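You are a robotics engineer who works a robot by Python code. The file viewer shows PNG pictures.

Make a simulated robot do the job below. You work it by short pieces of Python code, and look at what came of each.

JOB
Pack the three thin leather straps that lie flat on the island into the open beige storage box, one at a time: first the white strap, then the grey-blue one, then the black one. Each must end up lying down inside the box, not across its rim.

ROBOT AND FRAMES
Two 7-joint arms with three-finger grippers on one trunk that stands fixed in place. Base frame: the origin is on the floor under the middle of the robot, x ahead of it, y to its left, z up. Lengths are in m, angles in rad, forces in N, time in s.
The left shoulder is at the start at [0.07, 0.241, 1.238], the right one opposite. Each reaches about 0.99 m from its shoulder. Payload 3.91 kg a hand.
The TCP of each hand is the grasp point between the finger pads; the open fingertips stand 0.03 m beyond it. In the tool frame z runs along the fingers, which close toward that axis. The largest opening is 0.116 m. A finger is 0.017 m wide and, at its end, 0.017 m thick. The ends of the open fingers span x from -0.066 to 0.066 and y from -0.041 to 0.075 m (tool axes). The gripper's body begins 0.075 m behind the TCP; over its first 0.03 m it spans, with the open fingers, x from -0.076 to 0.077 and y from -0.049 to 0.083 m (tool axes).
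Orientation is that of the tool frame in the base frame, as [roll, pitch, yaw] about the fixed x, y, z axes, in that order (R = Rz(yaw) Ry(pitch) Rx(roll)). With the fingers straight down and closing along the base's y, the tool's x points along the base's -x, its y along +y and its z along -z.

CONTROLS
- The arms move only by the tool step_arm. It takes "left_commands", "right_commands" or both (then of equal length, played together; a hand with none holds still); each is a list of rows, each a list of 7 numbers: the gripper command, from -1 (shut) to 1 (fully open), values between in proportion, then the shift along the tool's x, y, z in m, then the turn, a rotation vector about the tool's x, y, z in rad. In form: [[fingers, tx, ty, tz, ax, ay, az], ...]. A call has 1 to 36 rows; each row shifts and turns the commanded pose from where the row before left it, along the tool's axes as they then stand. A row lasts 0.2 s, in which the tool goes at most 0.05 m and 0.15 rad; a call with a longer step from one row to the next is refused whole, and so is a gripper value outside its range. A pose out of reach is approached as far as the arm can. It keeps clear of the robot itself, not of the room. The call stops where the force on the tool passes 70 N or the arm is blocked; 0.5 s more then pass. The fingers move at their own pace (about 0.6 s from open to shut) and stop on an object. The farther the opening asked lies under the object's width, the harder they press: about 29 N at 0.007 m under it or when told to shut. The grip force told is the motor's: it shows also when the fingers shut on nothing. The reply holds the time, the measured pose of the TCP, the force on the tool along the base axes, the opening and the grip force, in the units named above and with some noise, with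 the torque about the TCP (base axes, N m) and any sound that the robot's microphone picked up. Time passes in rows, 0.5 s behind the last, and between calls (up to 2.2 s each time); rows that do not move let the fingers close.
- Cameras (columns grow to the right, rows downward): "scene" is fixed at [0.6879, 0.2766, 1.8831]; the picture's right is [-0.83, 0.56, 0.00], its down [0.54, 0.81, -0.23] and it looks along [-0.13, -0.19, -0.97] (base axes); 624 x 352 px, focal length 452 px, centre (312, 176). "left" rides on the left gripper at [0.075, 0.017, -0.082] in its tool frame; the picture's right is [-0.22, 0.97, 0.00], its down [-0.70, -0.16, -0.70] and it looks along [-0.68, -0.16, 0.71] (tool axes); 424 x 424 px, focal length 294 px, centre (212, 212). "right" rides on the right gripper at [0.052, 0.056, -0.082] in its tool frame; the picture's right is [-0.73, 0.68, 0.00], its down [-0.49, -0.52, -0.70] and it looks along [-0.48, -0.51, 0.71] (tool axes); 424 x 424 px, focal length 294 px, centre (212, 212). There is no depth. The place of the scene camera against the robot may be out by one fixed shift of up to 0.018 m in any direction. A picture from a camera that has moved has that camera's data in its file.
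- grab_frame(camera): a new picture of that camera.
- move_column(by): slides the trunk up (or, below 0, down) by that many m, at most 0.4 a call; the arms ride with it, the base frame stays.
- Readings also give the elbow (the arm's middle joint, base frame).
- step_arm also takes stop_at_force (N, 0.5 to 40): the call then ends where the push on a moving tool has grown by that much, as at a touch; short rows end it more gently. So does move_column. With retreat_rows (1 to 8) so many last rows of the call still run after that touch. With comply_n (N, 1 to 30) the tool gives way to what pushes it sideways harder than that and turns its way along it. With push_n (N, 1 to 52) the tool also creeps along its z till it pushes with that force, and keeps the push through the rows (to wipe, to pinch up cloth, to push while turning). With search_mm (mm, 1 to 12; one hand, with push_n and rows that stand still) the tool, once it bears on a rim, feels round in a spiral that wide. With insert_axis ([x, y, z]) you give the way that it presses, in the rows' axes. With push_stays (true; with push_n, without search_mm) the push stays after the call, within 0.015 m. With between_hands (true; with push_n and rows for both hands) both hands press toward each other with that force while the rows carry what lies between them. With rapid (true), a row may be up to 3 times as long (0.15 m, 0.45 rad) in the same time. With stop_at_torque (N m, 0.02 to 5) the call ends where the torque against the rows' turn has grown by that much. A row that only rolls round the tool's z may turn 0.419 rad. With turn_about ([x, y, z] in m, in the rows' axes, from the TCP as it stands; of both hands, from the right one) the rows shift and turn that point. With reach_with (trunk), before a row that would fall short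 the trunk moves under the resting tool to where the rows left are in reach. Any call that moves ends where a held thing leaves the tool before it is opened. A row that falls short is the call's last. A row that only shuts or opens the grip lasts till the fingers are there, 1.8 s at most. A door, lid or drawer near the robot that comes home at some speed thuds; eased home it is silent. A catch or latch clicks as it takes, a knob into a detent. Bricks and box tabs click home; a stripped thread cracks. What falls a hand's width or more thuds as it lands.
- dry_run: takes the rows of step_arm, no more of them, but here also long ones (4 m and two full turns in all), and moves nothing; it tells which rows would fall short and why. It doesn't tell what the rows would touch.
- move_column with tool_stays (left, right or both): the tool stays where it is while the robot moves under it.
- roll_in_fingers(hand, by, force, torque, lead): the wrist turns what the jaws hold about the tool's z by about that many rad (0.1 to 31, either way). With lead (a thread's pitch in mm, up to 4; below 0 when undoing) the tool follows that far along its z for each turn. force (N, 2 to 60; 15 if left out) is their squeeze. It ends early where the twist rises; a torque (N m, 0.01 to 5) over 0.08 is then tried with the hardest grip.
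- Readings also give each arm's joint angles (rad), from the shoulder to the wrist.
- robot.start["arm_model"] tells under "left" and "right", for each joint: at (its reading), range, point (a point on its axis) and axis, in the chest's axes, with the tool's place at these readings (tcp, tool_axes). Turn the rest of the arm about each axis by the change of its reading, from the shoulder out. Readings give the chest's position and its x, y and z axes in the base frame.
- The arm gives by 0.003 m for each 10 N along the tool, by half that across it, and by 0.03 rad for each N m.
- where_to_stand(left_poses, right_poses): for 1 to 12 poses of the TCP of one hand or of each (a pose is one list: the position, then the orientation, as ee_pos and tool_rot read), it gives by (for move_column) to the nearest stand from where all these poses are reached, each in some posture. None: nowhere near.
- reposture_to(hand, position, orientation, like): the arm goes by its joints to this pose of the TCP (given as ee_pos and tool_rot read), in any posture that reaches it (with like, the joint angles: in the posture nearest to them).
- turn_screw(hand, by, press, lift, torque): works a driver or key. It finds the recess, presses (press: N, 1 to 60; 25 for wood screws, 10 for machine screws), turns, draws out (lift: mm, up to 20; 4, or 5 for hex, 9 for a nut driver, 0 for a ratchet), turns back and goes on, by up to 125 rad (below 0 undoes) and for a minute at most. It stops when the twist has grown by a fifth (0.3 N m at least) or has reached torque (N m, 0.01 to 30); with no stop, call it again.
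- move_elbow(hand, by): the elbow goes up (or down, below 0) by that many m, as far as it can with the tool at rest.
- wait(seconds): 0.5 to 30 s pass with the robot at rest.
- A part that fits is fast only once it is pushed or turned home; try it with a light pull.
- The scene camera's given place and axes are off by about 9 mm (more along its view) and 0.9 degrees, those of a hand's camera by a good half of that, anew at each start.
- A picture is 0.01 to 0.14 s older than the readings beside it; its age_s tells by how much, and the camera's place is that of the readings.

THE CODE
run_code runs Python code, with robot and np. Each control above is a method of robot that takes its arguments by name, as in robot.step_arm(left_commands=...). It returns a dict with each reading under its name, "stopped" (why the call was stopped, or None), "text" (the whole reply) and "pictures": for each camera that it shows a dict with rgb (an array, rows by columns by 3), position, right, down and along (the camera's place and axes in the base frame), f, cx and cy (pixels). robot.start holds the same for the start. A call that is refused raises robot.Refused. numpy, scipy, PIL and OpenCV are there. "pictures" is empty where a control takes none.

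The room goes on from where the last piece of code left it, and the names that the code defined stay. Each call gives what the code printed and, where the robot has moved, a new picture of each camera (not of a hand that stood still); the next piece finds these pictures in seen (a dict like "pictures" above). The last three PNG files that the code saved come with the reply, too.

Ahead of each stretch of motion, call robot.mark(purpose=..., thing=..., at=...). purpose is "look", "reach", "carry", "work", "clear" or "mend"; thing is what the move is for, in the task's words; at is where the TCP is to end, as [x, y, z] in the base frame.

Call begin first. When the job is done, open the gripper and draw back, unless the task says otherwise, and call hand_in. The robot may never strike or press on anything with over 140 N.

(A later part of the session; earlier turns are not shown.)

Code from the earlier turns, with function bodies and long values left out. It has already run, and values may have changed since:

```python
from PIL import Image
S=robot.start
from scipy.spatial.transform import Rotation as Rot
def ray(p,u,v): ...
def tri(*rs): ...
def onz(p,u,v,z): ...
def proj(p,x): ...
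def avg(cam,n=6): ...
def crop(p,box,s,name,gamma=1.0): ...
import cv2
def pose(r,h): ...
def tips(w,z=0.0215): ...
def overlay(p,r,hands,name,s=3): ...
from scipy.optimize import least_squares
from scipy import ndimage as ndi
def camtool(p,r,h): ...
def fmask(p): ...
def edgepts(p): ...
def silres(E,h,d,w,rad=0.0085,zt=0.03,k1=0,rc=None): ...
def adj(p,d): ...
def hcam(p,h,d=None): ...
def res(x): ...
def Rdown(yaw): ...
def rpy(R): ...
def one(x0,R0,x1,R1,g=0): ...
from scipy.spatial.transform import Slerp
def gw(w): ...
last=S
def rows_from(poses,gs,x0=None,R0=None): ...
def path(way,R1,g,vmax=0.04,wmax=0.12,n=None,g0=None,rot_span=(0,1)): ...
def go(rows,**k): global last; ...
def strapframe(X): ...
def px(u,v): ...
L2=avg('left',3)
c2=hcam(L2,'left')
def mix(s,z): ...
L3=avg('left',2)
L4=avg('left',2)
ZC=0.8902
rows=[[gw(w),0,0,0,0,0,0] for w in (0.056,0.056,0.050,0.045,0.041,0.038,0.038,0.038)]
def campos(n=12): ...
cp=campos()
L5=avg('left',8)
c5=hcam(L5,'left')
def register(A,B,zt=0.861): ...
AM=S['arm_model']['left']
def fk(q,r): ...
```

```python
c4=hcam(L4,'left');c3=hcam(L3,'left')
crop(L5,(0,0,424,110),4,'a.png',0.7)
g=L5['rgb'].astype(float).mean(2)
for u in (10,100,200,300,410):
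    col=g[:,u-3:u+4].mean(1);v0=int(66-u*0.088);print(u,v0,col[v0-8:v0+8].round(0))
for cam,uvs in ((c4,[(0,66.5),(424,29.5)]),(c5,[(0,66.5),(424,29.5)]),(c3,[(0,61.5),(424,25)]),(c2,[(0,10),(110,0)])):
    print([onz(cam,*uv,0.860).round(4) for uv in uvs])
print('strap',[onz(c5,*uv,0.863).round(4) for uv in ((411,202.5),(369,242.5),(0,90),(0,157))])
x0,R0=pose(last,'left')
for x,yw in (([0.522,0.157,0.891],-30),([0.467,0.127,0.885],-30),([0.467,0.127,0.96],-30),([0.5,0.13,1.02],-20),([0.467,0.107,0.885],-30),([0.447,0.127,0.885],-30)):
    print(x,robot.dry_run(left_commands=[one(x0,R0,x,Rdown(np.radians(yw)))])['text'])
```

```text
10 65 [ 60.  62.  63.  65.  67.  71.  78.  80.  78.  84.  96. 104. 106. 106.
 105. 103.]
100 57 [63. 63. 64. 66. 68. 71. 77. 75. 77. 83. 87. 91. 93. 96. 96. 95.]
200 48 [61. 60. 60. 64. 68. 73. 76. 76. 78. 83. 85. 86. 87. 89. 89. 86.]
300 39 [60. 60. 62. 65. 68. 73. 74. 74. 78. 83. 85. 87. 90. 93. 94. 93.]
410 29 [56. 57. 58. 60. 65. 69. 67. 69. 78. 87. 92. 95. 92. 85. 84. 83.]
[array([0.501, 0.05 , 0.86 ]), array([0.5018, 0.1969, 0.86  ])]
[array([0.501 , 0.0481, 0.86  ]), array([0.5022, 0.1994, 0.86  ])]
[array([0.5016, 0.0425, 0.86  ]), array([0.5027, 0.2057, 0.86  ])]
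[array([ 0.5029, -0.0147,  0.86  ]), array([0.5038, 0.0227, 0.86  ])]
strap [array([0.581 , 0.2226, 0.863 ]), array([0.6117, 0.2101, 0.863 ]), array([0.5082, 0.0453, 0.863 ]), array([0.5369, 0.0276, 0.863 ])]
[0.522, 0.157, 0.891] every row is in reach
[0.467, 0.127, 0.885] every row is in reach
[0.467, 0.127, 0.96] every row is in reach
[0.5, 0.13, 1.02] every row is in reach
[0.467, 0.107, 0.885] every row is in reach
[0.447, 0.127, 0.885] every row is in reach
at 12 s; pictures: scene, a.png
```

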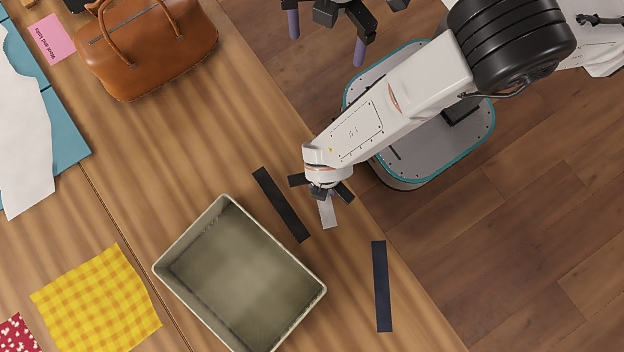

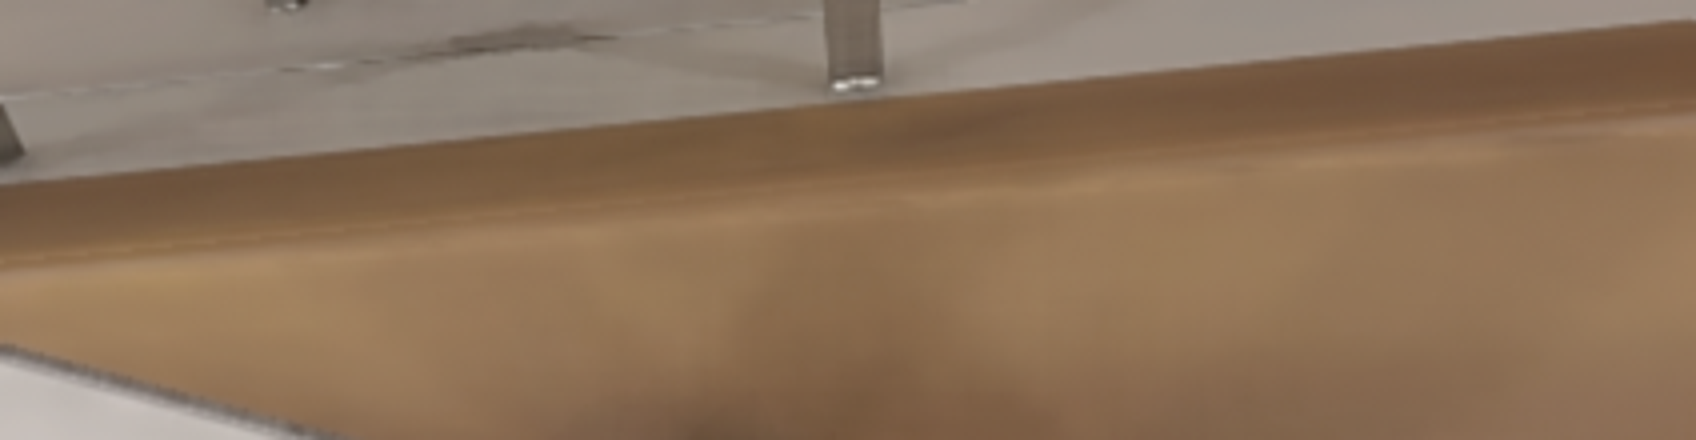

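```python
def Rz(a):return Rot.from_euler('z',a).as_matrix()
def avec(al):return np.array([np.sin(al),np.cos(al),0])
def nvec(al):return np.array([np.cos(al),-np.sin(al),0])
def Ral(al):return Rdown(np.radians(30)-al)
def ease(n):
    v=np.minimum(1,np.minimum(np.arange(1,n+1),np.arange(n,0,-1))/3.);return np.cumsum(v)/v.sum()
al0=np.radians(22);al1=np.radians(60);cA=np.array([0.558,0.124,0.891]);xB=0.528
N=11;poses=[];cc=cA.copy();sp=0
for s_ in ease(N):
    alm=al0+(al1-al0)*(s_+sp)/2;dx=(xB-cA[0])*(s_-sp);cc=cc+np.array([dx,-dx*np.tan(alm),0]);sp=s_
    al=al0+(al1-al0)*s_;poses.append((cc-0.007*nvec(al),Ral(al)))
print(cc,poses[-1][0])
rows=rows_from(poses,[gw(0.038)]*N,cA-0.007*nvec(al0),Ral(al0))
print(robot.dry_run(left_commands=rows)['text'])
robot.mark(purpose='work',thing='white strap',at=[float(v) for v in poses[-1][0]])
go(rows,push_n=3)
L6=avg('left',3);crop(L6,(0,0,424,424),3,'a.png',0.8);crop(seen['scene'],(240,130,420,280),7,'b.png',0.8)
```

```text
[0.528     0.1519111 0.891    ] [0.5245     0.15797328 0.891     ]
every row is in reach
stopped stopped in row 10 (left hand): the held thing left the tool; the commanded pose is now the measured one pos [0.53, 0.1508, 0.893] rot [-3.138, 0.004, 2.724] F [0.3, -0.8, -0.9] M [0.0, -0.04, -0.04] w 0.0376 gf 0.1 t 14.3
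   left joints allow a turn about the tool's z of: [4.189, -1.92]
   stopped in row 10 (left hand): the held thing left the tool; the commanded pose is now the measured one
at 14 s; pictures: scene, left, a.png, b.png
```

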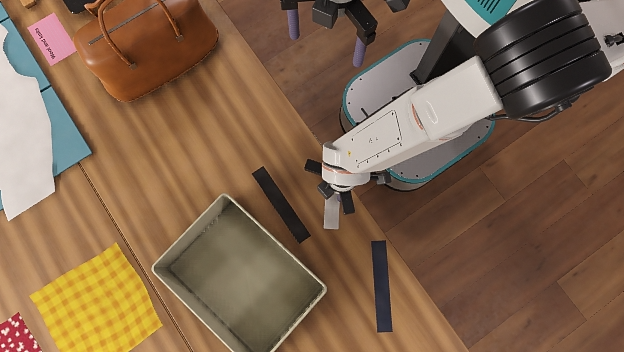

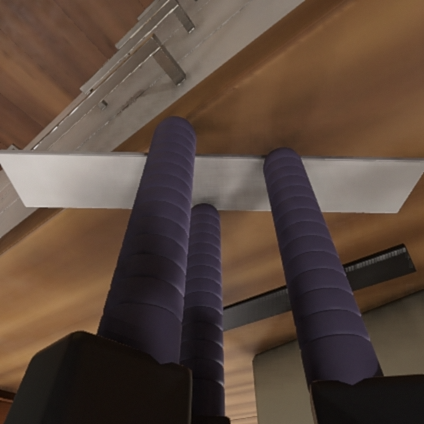

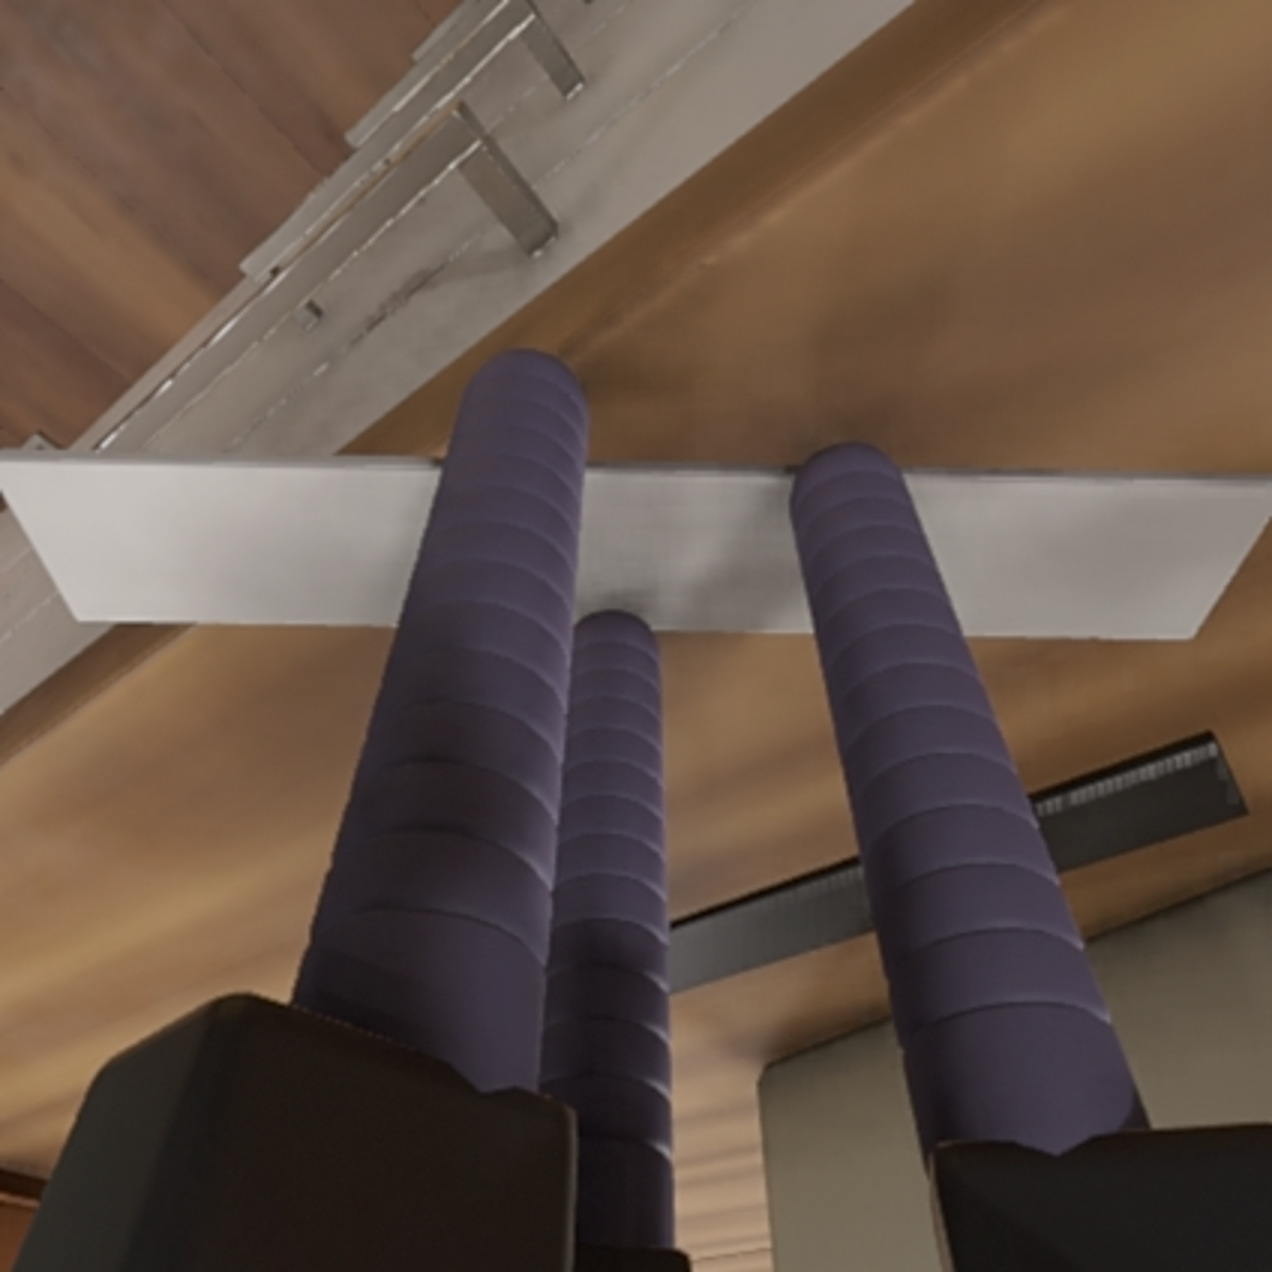

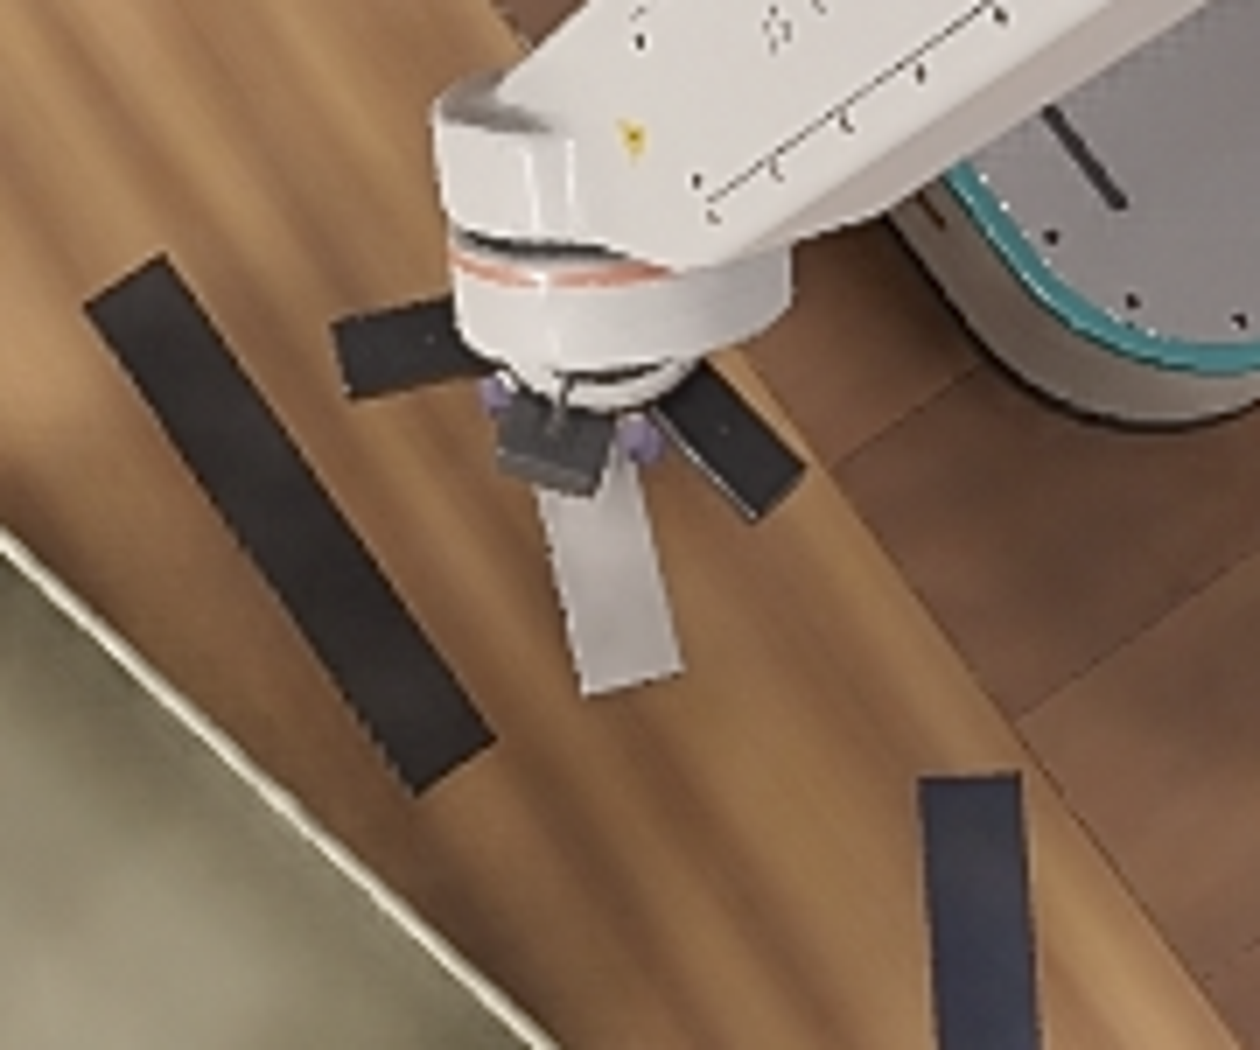

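```python
c6=hcam(L6,'left')
X6=np.array([onz(c6,u/3,v/3,0.863) for u,v in ((78,620),(-5,462),(1285,484),(1194,639))]);print(X6.round(4),np.linalg.norm(X6-np.roll(X6,1,0),axis=1))
c,a,n=strapframe(X6);print(c,a,np.degrees(np.arctan2(a[0],a[1])))
x0,R0=pose(last,'left');T=x0+tips(0.0376)@R0.T;print(T.round(4),((T-c)@a).round(4),((T-c)@n).round(4))
print([onz(c6,u/3,v/3,0.86).round(4) for u,v in ((1075,0),(590,355),(195,627),(0,765))])
print(last['text'])
s6=avg('scene',3);crop(s6,(240,130,420,280),7,'b.png',0.8)
```

```text
[[0.4867 0.0515 0.863 ]
 [0.4617 0.0727 0.863 ]
 [0.5818 0.2273 0.863 ]
 [0.6088 0.208  0.863 ]] [0.19844017 0.03273341 0.19573217 0.03316114]
[0.53477798 0.13987251 0.863     ] [0.61434271 0.78903931 0.        ] 37.90417626104876
[[0.5411 0.1756 0.8714]
 [0.5029 0.1478 0.8715]
 [0.5461 0.1286 0.8716]] [ 0.0321 -0.0133 -0.0019] [-0.017  -0.03    0.0159]
[array([0.5027, 0.2218, 0.86  ]), array([0.5031, 0.1543, 0.86  ]), array([0.5011, 0.0633, 0.86  ]), array([ 0.5003, -0.0068,  0.86  ])]
time: 14.3
left_ee_pos: [0.53, 0.1508, 0.893]
left_tool_rot: [-3.138, 0.004, 2.724]
left_wrist_force: [0.3, -0.8, -0.9]
left_moment: [0.0, -0.04, -0.04]
left_grip_width: 0.0376
left_grip_force: 0.1
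left_joint angles: [2.327, -0.014, 0.215, 1.965, -0.274, -0.45, 0.216]
left_elbow: [0.3585, 0.2264, 1.469]
right_ee_pos: [0.4335, -0.0267, 1.2393]
right_tool_rot: [-3.141, -0.003, 3.141]
right_wrist_force: [0.4, 0.2, 0.4]
right_moment: [-0.02, -0.01, 0.01]
right_grip_width: 0.116
right_grip_force: 0.1
right_joint angles: [2.395, 0.52, 1.3, 1.965, 1.728, 1.789, -2.388]
right_elbow: [0.306, -0.4005, 1.4769]
left joints allow a turn about the tool's z of: [4.189, -1.92]
trunk travel left (down, up): [-0.775, 0.065]
chest position: [0.0046, -0.0, 1.2374]
chest axes: [[1.0, 0.0001, -0.0039], [-0.0001, 1.0, 0.0004], [0.0039, -0.0004, 1.0]]
stopped in row 10 (left hand): the held thing left the tool; the commanded pose is now the measured one
at 14 s; pictures: b.png
```

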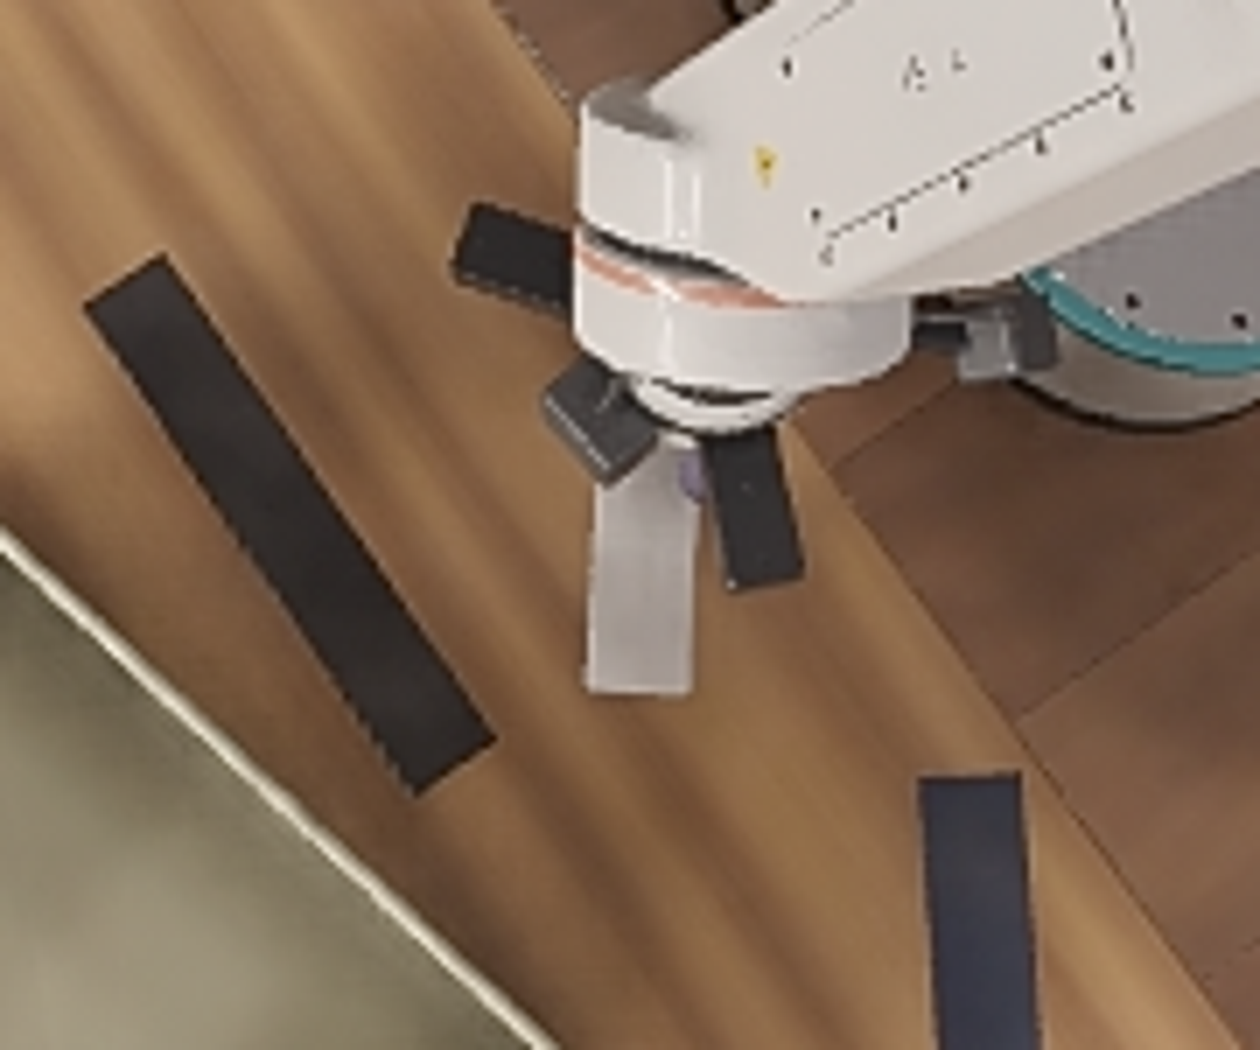

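```python
cS=c.copy();alS=np.arctan2(a[0],a[1]);W=0.064
def tcp_for(mid,alh,w):
    R=Ral(alh);T=tips(w,0)@R.T;return mid-(T[0]+T[2])/2
alh=np.radians(52);mid=cS+0.018*avec(alS)
t=tcp_for(mid,alh,W);T=t+tips(W,0)@Ral(alh).T;print(t,((T-cS)@avec(alS)).round(4),((T-cS)@nvec(alS)).round(4))
robot.mark(purpose='mend',thing='white strap',at=[float(t[0]),float(t[1]),ZC])
x0,R0=pose(last,'left')
poses=[(np.r_[(x0+(t-x0)*s_)[:2],z],Ral(alh)) for s_,z in ((0.4,0.894),(0.8,0.8945),(1,0.894),(1,0.8925),(1,0.891),(1,0.889),(1,0.887),(1,0.885))]
go(rows_from(poses,[gw(W)]*len(poses)),stop_at_force=4)
L7=avg('left',2);crop(L7,(0,0,424,424),3,'a.png',0.8)
```

```text
[0.5257837  0.15125677 0.863     ] [ 0.0424 -0.0256 -0.0064] [-0.0252 -0.0423  0.0252]
stopped stopped in row 7 (left hand): the force on the tool changed by as much as was asked; the commanded pose now lies on the row's line, as far along as the tool got pos [0.5231, 0.151, 0.8902] rot [-3.14, 0.002, 2.759] F [0.1, -0.4, -0.6] M [0.01, 0.0, -0.01] w 0.0635 gf 0.1 t 16.3
   left joints allow a turn about the tool's z of: [4.189, -1.745]
   stopped in row 7 (left hand): the force on the tool changed by as much as was asked; the commanded pose now lies on the row's line, as far along as the tool got
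at 16 s; pictures: scene, left, a.png
```

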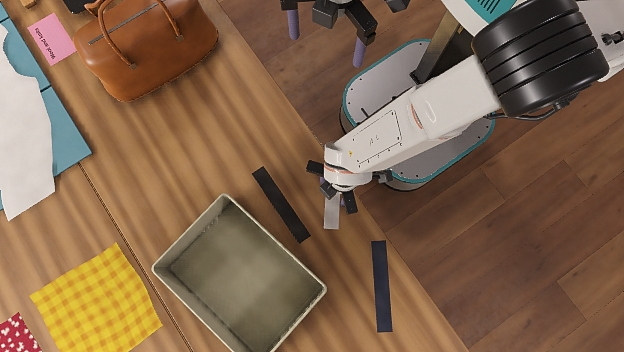

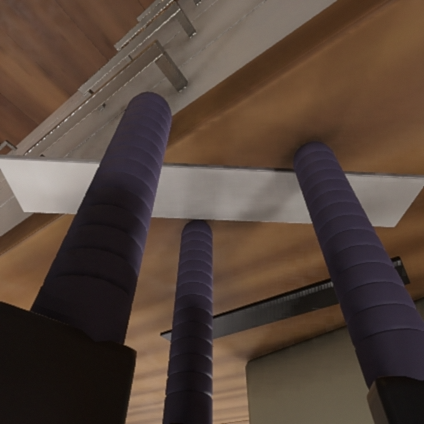

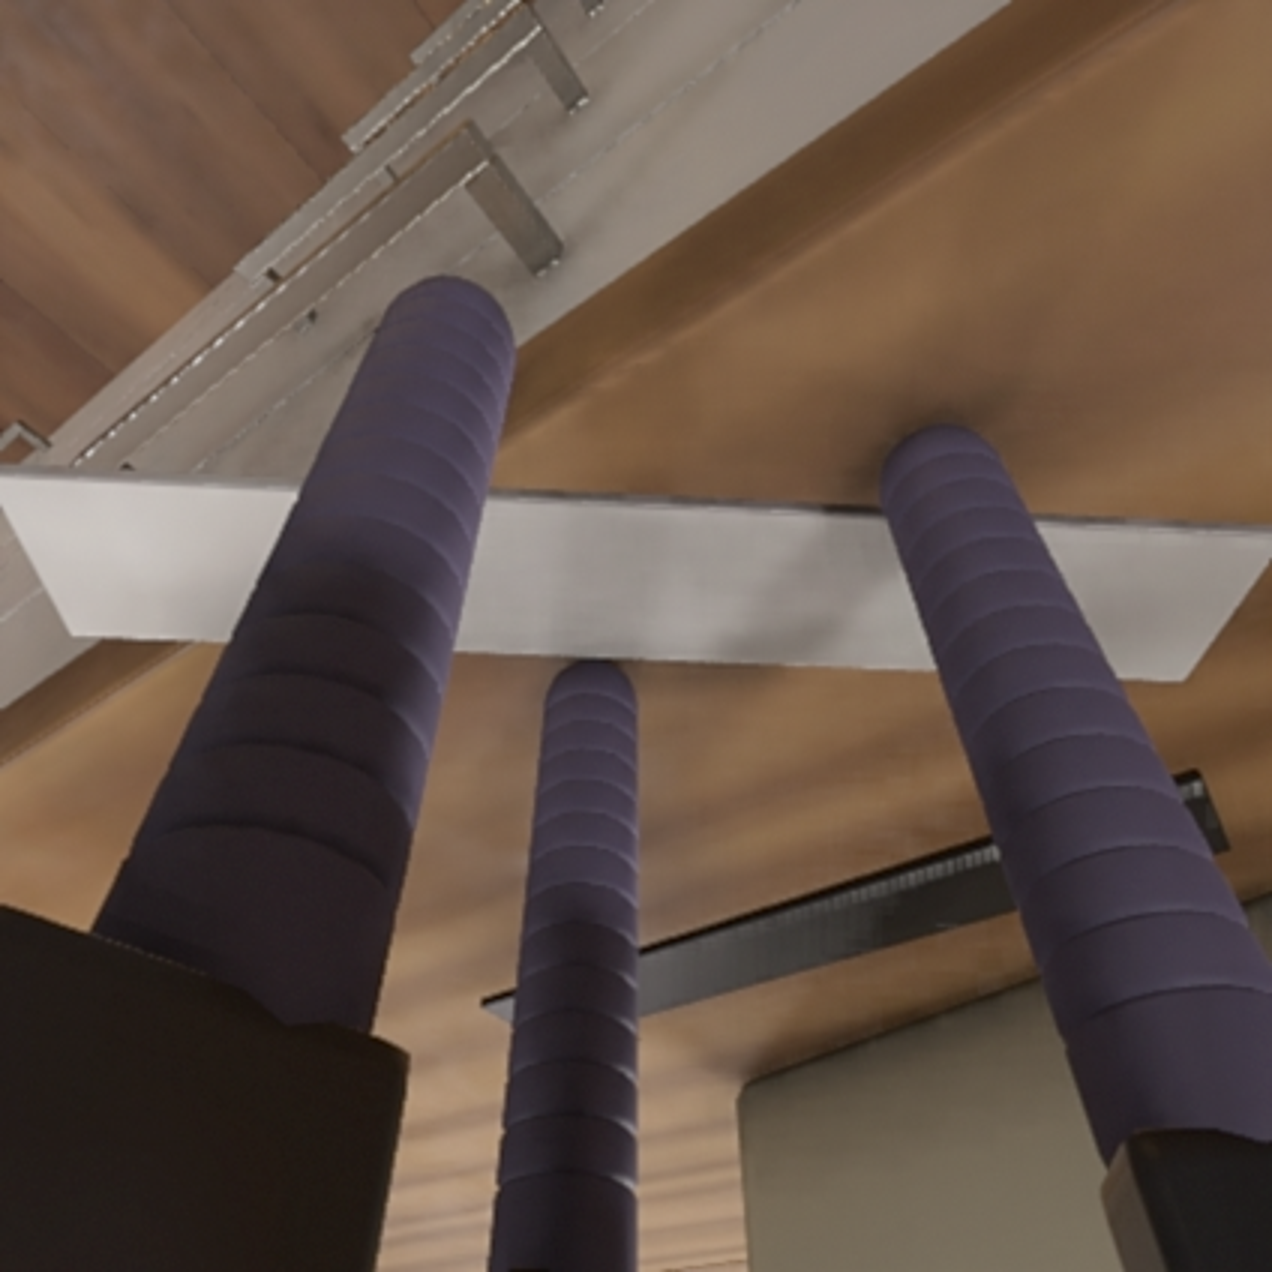

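```python
x0=np.array([t[0],t[1],0.8902]);R0=Ral(alh);poses=[];N=9
cB=cS+np.array([-0.0065,0.0075,0])
for s_ in ease(N):
    ah=alh+(np.radians(80)-alh)*s_;as_=max(alS,ah-np.radians(20));f_=(as_-alS)/(np.radians(60)-alS)
    p_=tcp_for(cS+(cB-cS)*f_+0.018*avec(as_),ah,W);p_[2]=0.8895;poses.append((p_,Ral(ah)))
robot.mark(purpose='work',thing='white strap',at=[float(v) for v in poses[-1][0]])
go(rows_from(poses,[gw(W)]*N,x0,R0));print(poses[-1][0])
L8=avg('left',2);crop(L8,(0,0,424,424),3,'a.png',0.8)
```

```text
stopped None pos [0.5221, 0.1614, 0.8906] rot [-3.141, 0.005, 2.269] F [-0.6, -0.9, 3.0] M [0.0, -0.09, 0.07] w 0.0635 gf 0.6 t 18.5
   left joints allow a turn about the tool's z of: [3.665, -2.443]
[0.52483799 0.16329803 0.8895    ]
at 18 s; pictures: scene, left, a.png
```

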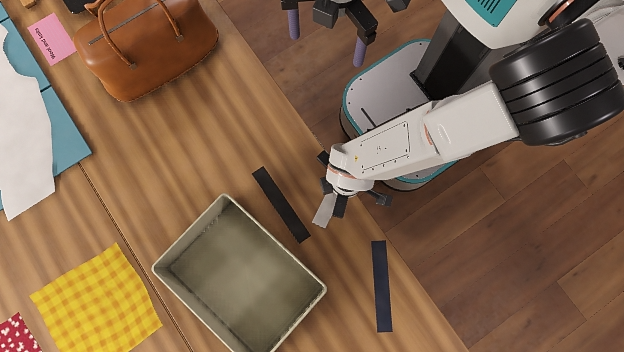

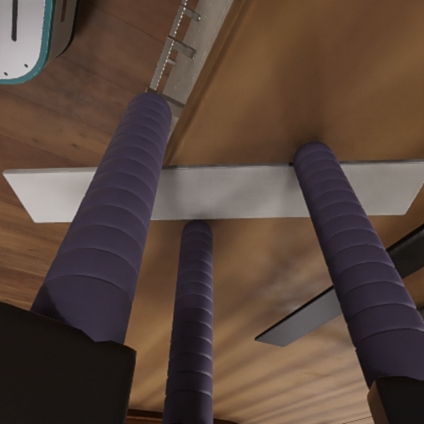

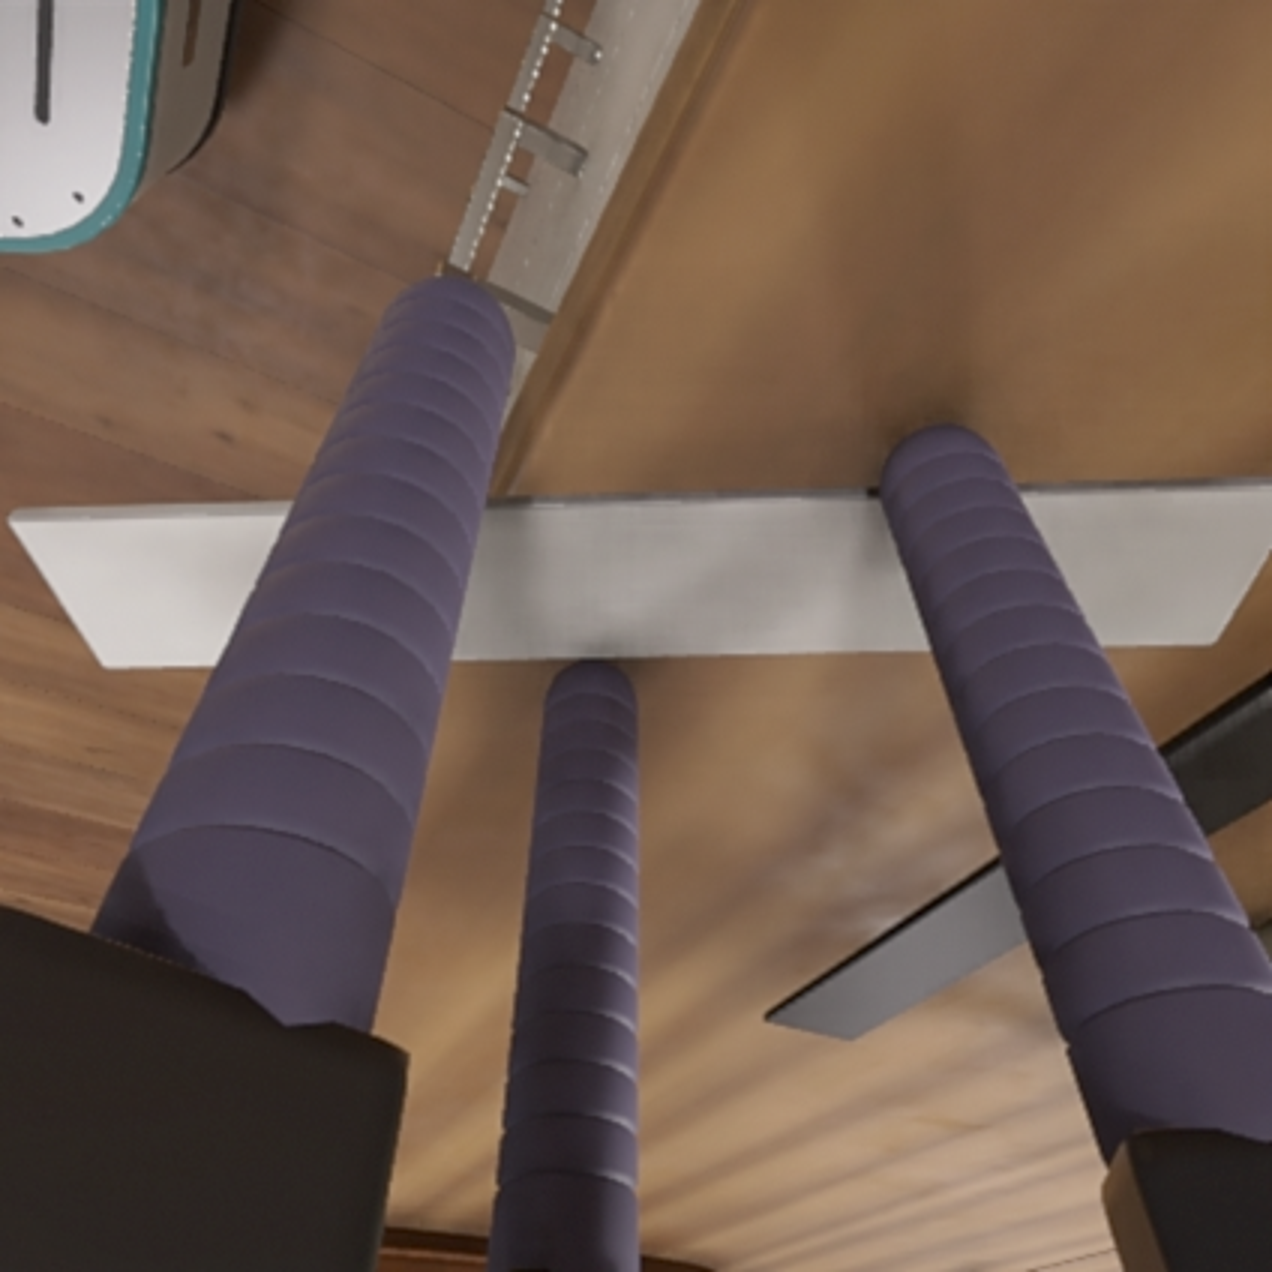

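```python
c8=hcam(L8,'left')
X8=np.array([onz(c8,u/3,v/3,0.863) for u,v in ((104,668),(8,522),(1305,488),(1216,643))]);print(X8.round(4),np.linalg.norm(X8-np.roll(X8,1,0),axis=1))
c,a,n=strapframe(X8);al=np.arctan2(a[0],a[1]);print(c,a,np.degrees(al))
x0,R0=pose(last,'left');T=x0+tips(0.0635)@R0.T;print(T.round(4),((T-c)@a).round(4),((T-c)@n).round(4))
print([onz(c8,u/3,v/3,0.86).round(4) for u,v in ((757,0),(510,490),(742,0),(498,490))])
end=(X8[0]+X8[1])/2
for s0 in (0.036,0.038):
  for w in (0.056,0.0484):
    t=end+s0*a-0.0085*n;T=t+tips(w,0)@Ral(al).T;print(s0,w,t.round(4),T[:,0].round(4),((T-end)@a).round(4),((T-end)@n).round(4))
```

```text
[[0.4507 0.0824 0.863 ]
 [0.4346 0.1115 0.863 ]
 [0.61   0.2087 0.863 ]
 [0.6266 0.18   0.863 ]] [0.201145   0.03329369 0.20053369 0.03313635]
[0.53046565 0.14565591 0.863     ] [0.8745849 0.4848724 0.       ] 60.99588718374184
[[0.553  0.1872 0.8691]
 [0.4843 0.1751 0.8689]
 [0.5292 0.1217 0.8693]] [ 0.0398 -0.0261 -0.0128] [-0.0254 -0.0481  0.0203]
[array([0.5037, 0.222 , 0.86  ]), array([0.5032, 0.1512, 0.86  ]), array([0.5023, 0.2213, 0.86  ]), array([0.5016, 0.1503, 0.86  ])]
0.036 0.056 [0.47   0.1219 0.863 ] [0.4888 0.4335 0.4877] [0.0676 0.0044 0.036 ] [-0.0268 -0.0267  0.028 ]
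0.036 0.0484 [0.47   0.1219 0.863 ] [0.4868 0.4373 0.4859] [0.0643 0.0077 0.036 ] [-0.0249 -0.0248  0.0242]
0.038 0.056 [0.4718 0.1228 0.863 ] [0.4905 0.4353 0.4894] [0.0696 0.0064 0.038 ] [-0.0268 -0.0267  0.028 ]
0.038 0.0484 [0.4718 0.1228 0.863 ] [0.4886 0.4391 0.4876] [0.0663 0.0097 0.038 ] [-0.0248 -0.0248  0.0242]
at 18 s; pictures: none, as the robot has not moved
```

```python
ZG=0.881
t=end+0.037*a-0.0083*n;t[2]=ZG;Rg=Ral(al);alW=al
robot.mark(purpose='reach',thing='white strap',at=[float(v) for v in t])
x0=poses[-1][0].copy();R0=poses[-1][1];sl=Slerp([0,1],Rot.from_matrix([R0,Rg]))
seq=((0,0.15,0.897),(0.15,0.4,0.902),(0.45,0.7,0.903),(0.78,0.92,0.902),(0.96,1,0.900),(1,1,0.897))
poses=[(np.r_[(x0+(t-x0)*s_)[:2],z],sl(r_).as_matrix()) for s_,r_,z in seq]
go(rows_from(poses,[gw(W)]*2+[gw(0.057)]*4,x0,R0))
L9=avg('left',2);c9=hcam(L9,'left')
def ov(p,cam,polys,pts=(),name='a.png'):
    im=cv2.resize((255*(p['rgb']/255.)**0.8).astype(np.uint8),None,fx=3,fy=3,interpolation=cv2.INTER_CUBIC)
    for X in polys:cv2.polylines(im,[np.array([proj(cam,q)*3 for q in X]).astype(np.int32)],True,(0,255,0),1)
    for q in pts:
        ci=np.array([q+0.0085*np.array([np.cos(k),np.sin(k),0]) for k in np.linspace(0,6.283,24)])
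        cv2.polylines(im,[np.array([proj(cam,u)*3 for u in ci]).astype(np.int32)],True,(255,255,0),1)
    Image.fromarray(im).save(name)
x1,R1_=pose(last,'left');T=x1+tips(last['left_grip_width'],0)@R1_.T;T[:,2]=0.861;print(T)
ov(L9,c9,[X8,[[0.501,0.05,0.86],[0.501,0.2,0.86]]],T)
```

```text
stopped None pos [0.4678, 0.1206, 0.8971] rot [3.138, 0.003, 2.599] F [0.6, 0.0, -0.5] M [0.0, 0.03, 0.05] w 0.0568 gf 0.1 t 20.0
   left joints allow a turn about the tool's z of: [4.189, -1.396]
[[0.48685315 0.15220016 0.861     ]
 [0.43090781 0.12130027 0.861     ]
 [0.48563904 0.08829957 0.861     ]]
at 20 s; pictures: scene, left, a.png
```

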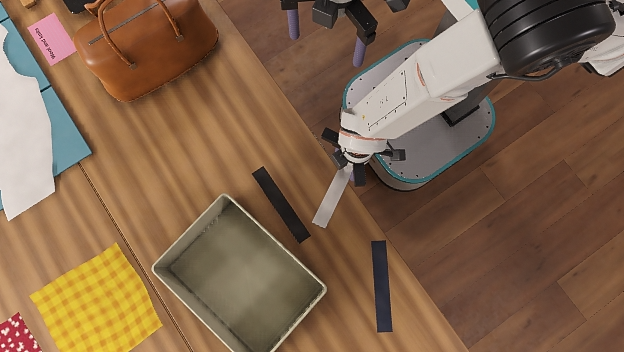

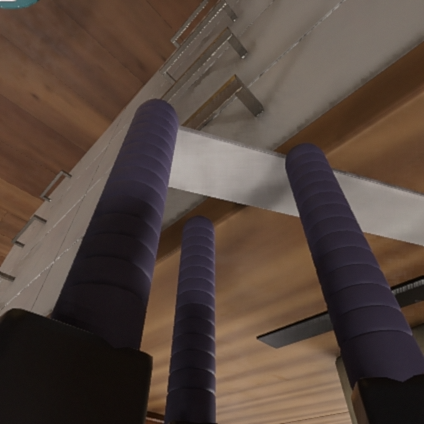

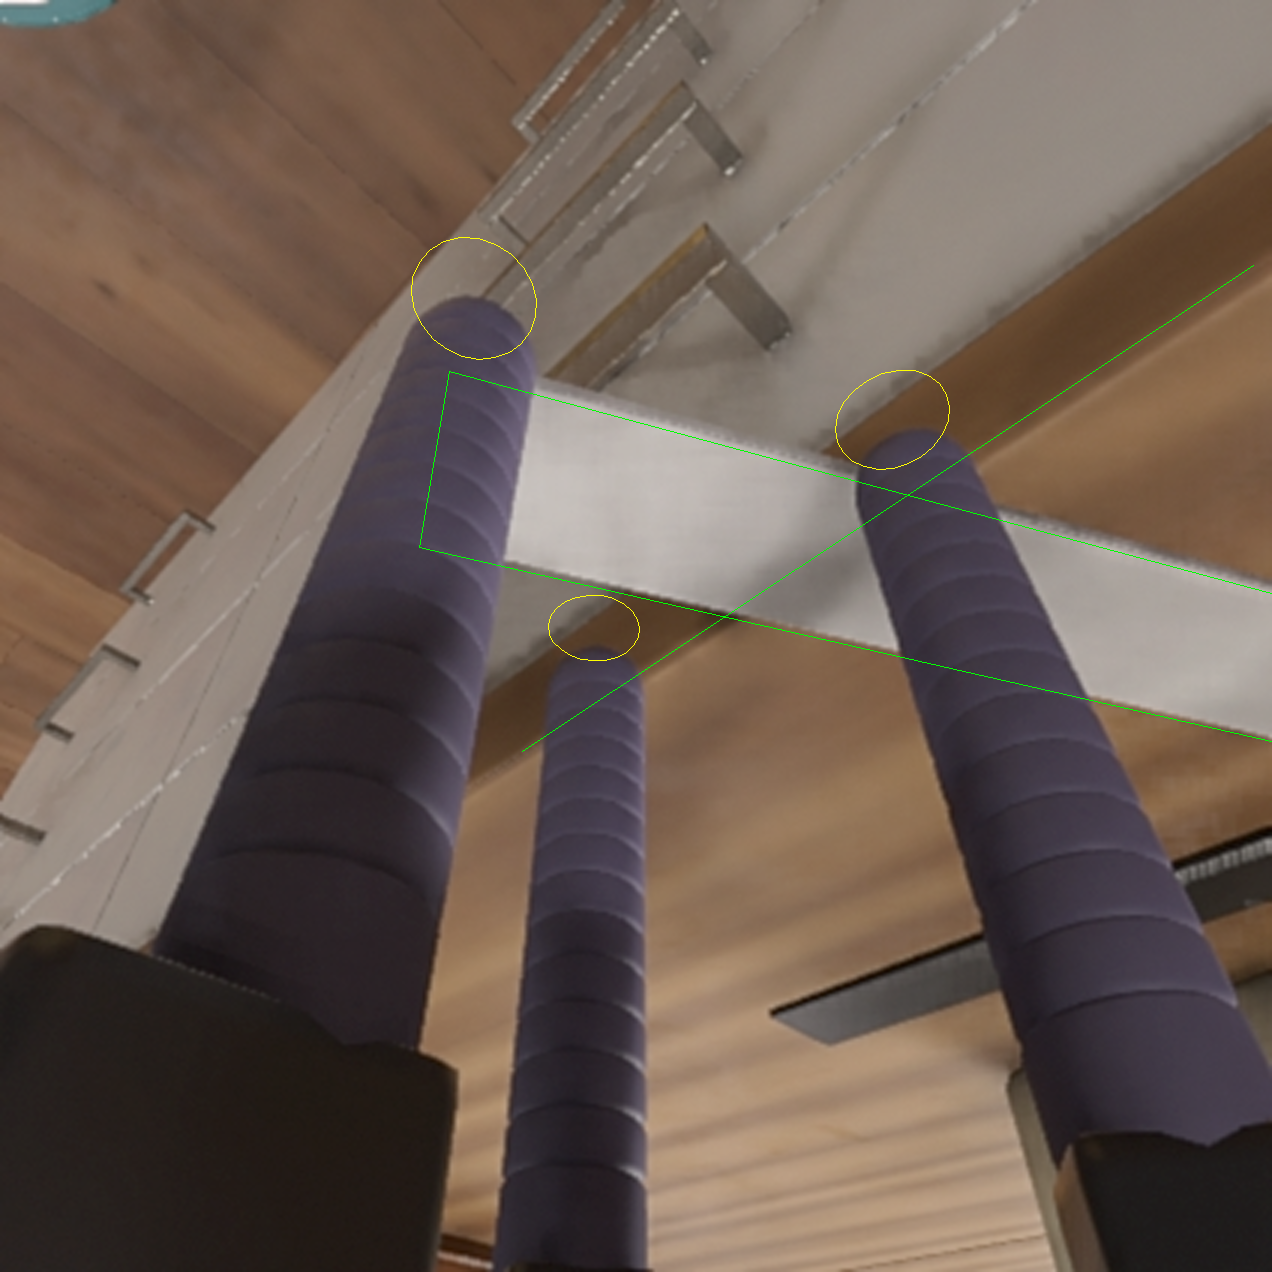

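```python
x1,R1_=pose(last,'left');t=x1+0.003*a-0.0005*n
poses=[(np.r_[t[:2],z],R1_) for z in (0.894,0.889,0.885,ZG)]
r=go(rows_from(poses,[gw(0.057)]*4),stop_at_force=3)
if r['stopped'] is None:
    go([[gw(0.040),0,0,0,0,0,0]])
L10=avg('left',2);crop(L10,(0,0,424,424),3,'a.png',0.8)
```

```text
stopped stopped in row 4 (left hand): the force on the tool changed by as much as was asked; the commanded pose now lies on the row's line, as far along as the tool got pos [0.471, 0.1229, 0.8904] rot [3.14, 0.002, 2.599] F [-0.3, 0.4, -0.5] M [0.0, 0.0, 0.0] w 0.0568 gf 0.1 t 21.2
   left joints allow a turn about the tool's z of: [4.189, -1.396]
   stopped in row 4 (left hand): the force on the tool changed by as much as was asked; the commanded pose now lies on the row's line, as far along as the tool got
at 21 s; pictures: scene, left, a.png
```

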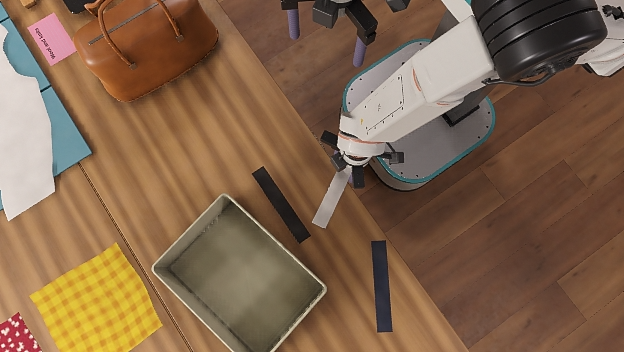

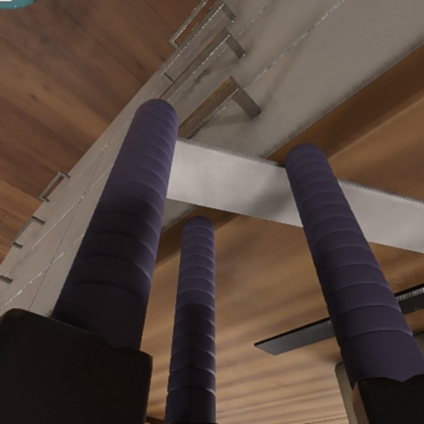

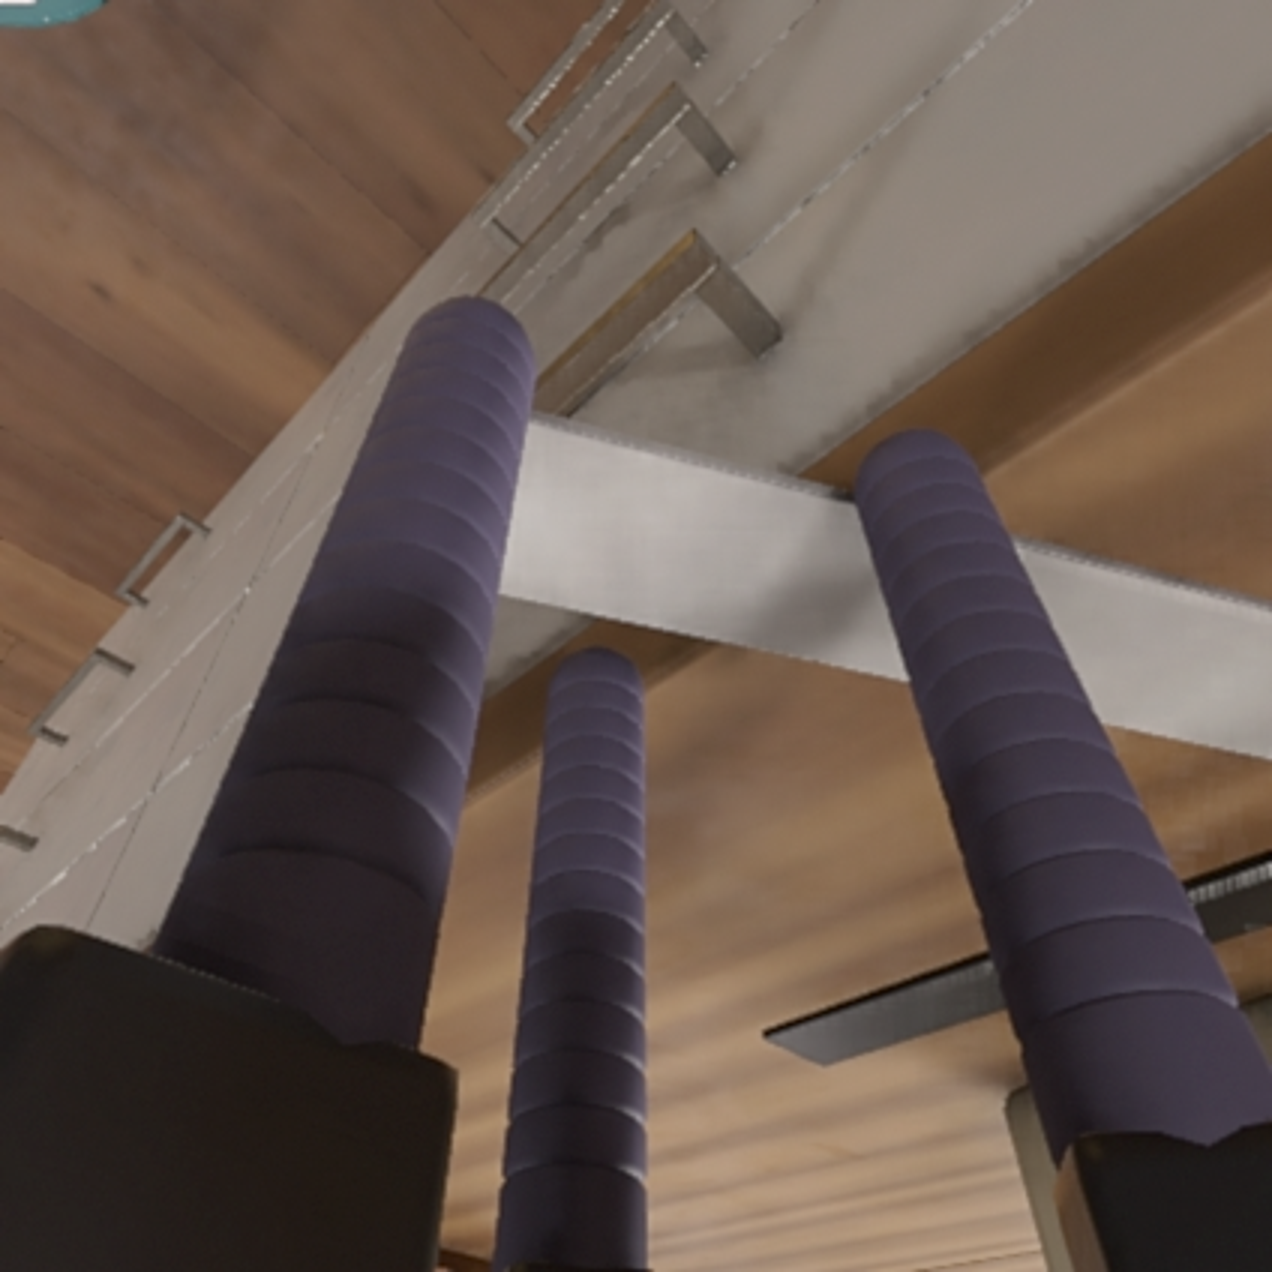

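```python
r=go([[gw(0.057),0,0,0.0015,0,0,0],[gw(0.057),0,0,0,0,0,0],[gw(0.057),0,0,0,0,0,0]])
print(r['text'])
x1,R1_=pose(last,'left');print((tips(0.057)@R1_.T).round(4))
```

```text
stopped None pos [0.4697, 0.1237, 0.8876] rot [3.14, 0.002, 2.599] F [0.6, 1.0, 0.4] M [0.01, -0.01, -0.01] w 0.0568 gf 0.0 t 21.8
   left joints allow a turn about the tool's z of: [4.189, -1.396]
time: 21.8
left_ee_pos: [0.4697, 0.1237, 0.8876]
left_tool_rot: [3.14, 0.002, 2.599]
left_wrist_force: [0.6, 1.0, 0.4]
left_mean force: [0.27, -0.06, 0.07]
left_moment: [0.01, -0.01, -0.01]
left_grip_width: 0.0568
left_grip_force: 0.0
left_joint angles: [2.377, -0.105, 0.258, 2.114, -0.316, -0.318, 0.178]
left_elbow: [0.3461, 0.1937, 1.4809]
right_ee_pos: [0.4344, -0.0268, 1.2392]
right_tool_rot: [-3.141, -0.003, 3.141]
right_wrist_force: [-0.9, -0.5, -0.2]
right_mean force: [0.03, 0.08, -0.27]
right_moment: [0.0, -0.02, -0.01]
right_grip_width: 0.116
right_grip_force: 0.0
right_joint angles: [2.395, 0.52, 1.3, 1.965, 1.728, 1.787, -2.388]
right_elbow: [0.3031, -0.3965, 1.4807]
left joints allow a turn about the tool's z of: [4.189, -1.396]
trunk travel left (down, up): [-0.775, 0.065]
chest position: [0.0044, 0.0001, 1.2375]
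chest axes: [[1.0, 0.0, -0.0037], [0.0, 1.0, 0.0003], [0.0037, -0.0003, 1.0]]
[[ 0.0192  0.0317 -0.0214]
 [-0.0369  0.0007 -0.0216]
 [ 0.0179 -0.0324 -0.0215]]
at 22 s; pictures: scene
```

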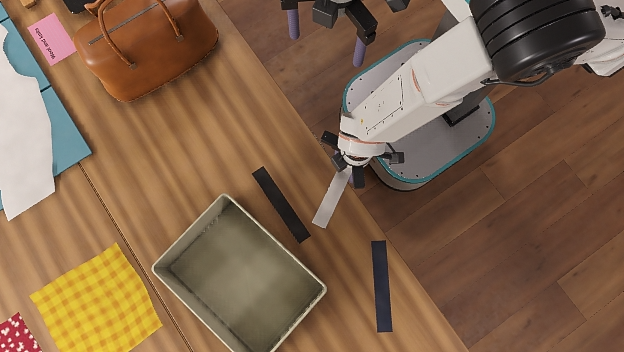

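```python
r=go([[gw(0.057),0,0,0.0025,0,0,0]]*3,stop_at_force=5)
L10=avg('left',2);crop(L10,(0,0,424,424),3,'a.png',0.8)
```

```text
stopped None pos [0.4723, 0.1224, 0.8814] rot [3.14, 0.002, 2.599] F [0.4, -0.9, 0.1] M [0.02, -0.01, 0.0] w 0.0568 gf 0.1 t 22.8
   left joints allow a turn about the tool's z of: [4.189, -1.571]
at 23 s; pictures: scene, left, a.png
```

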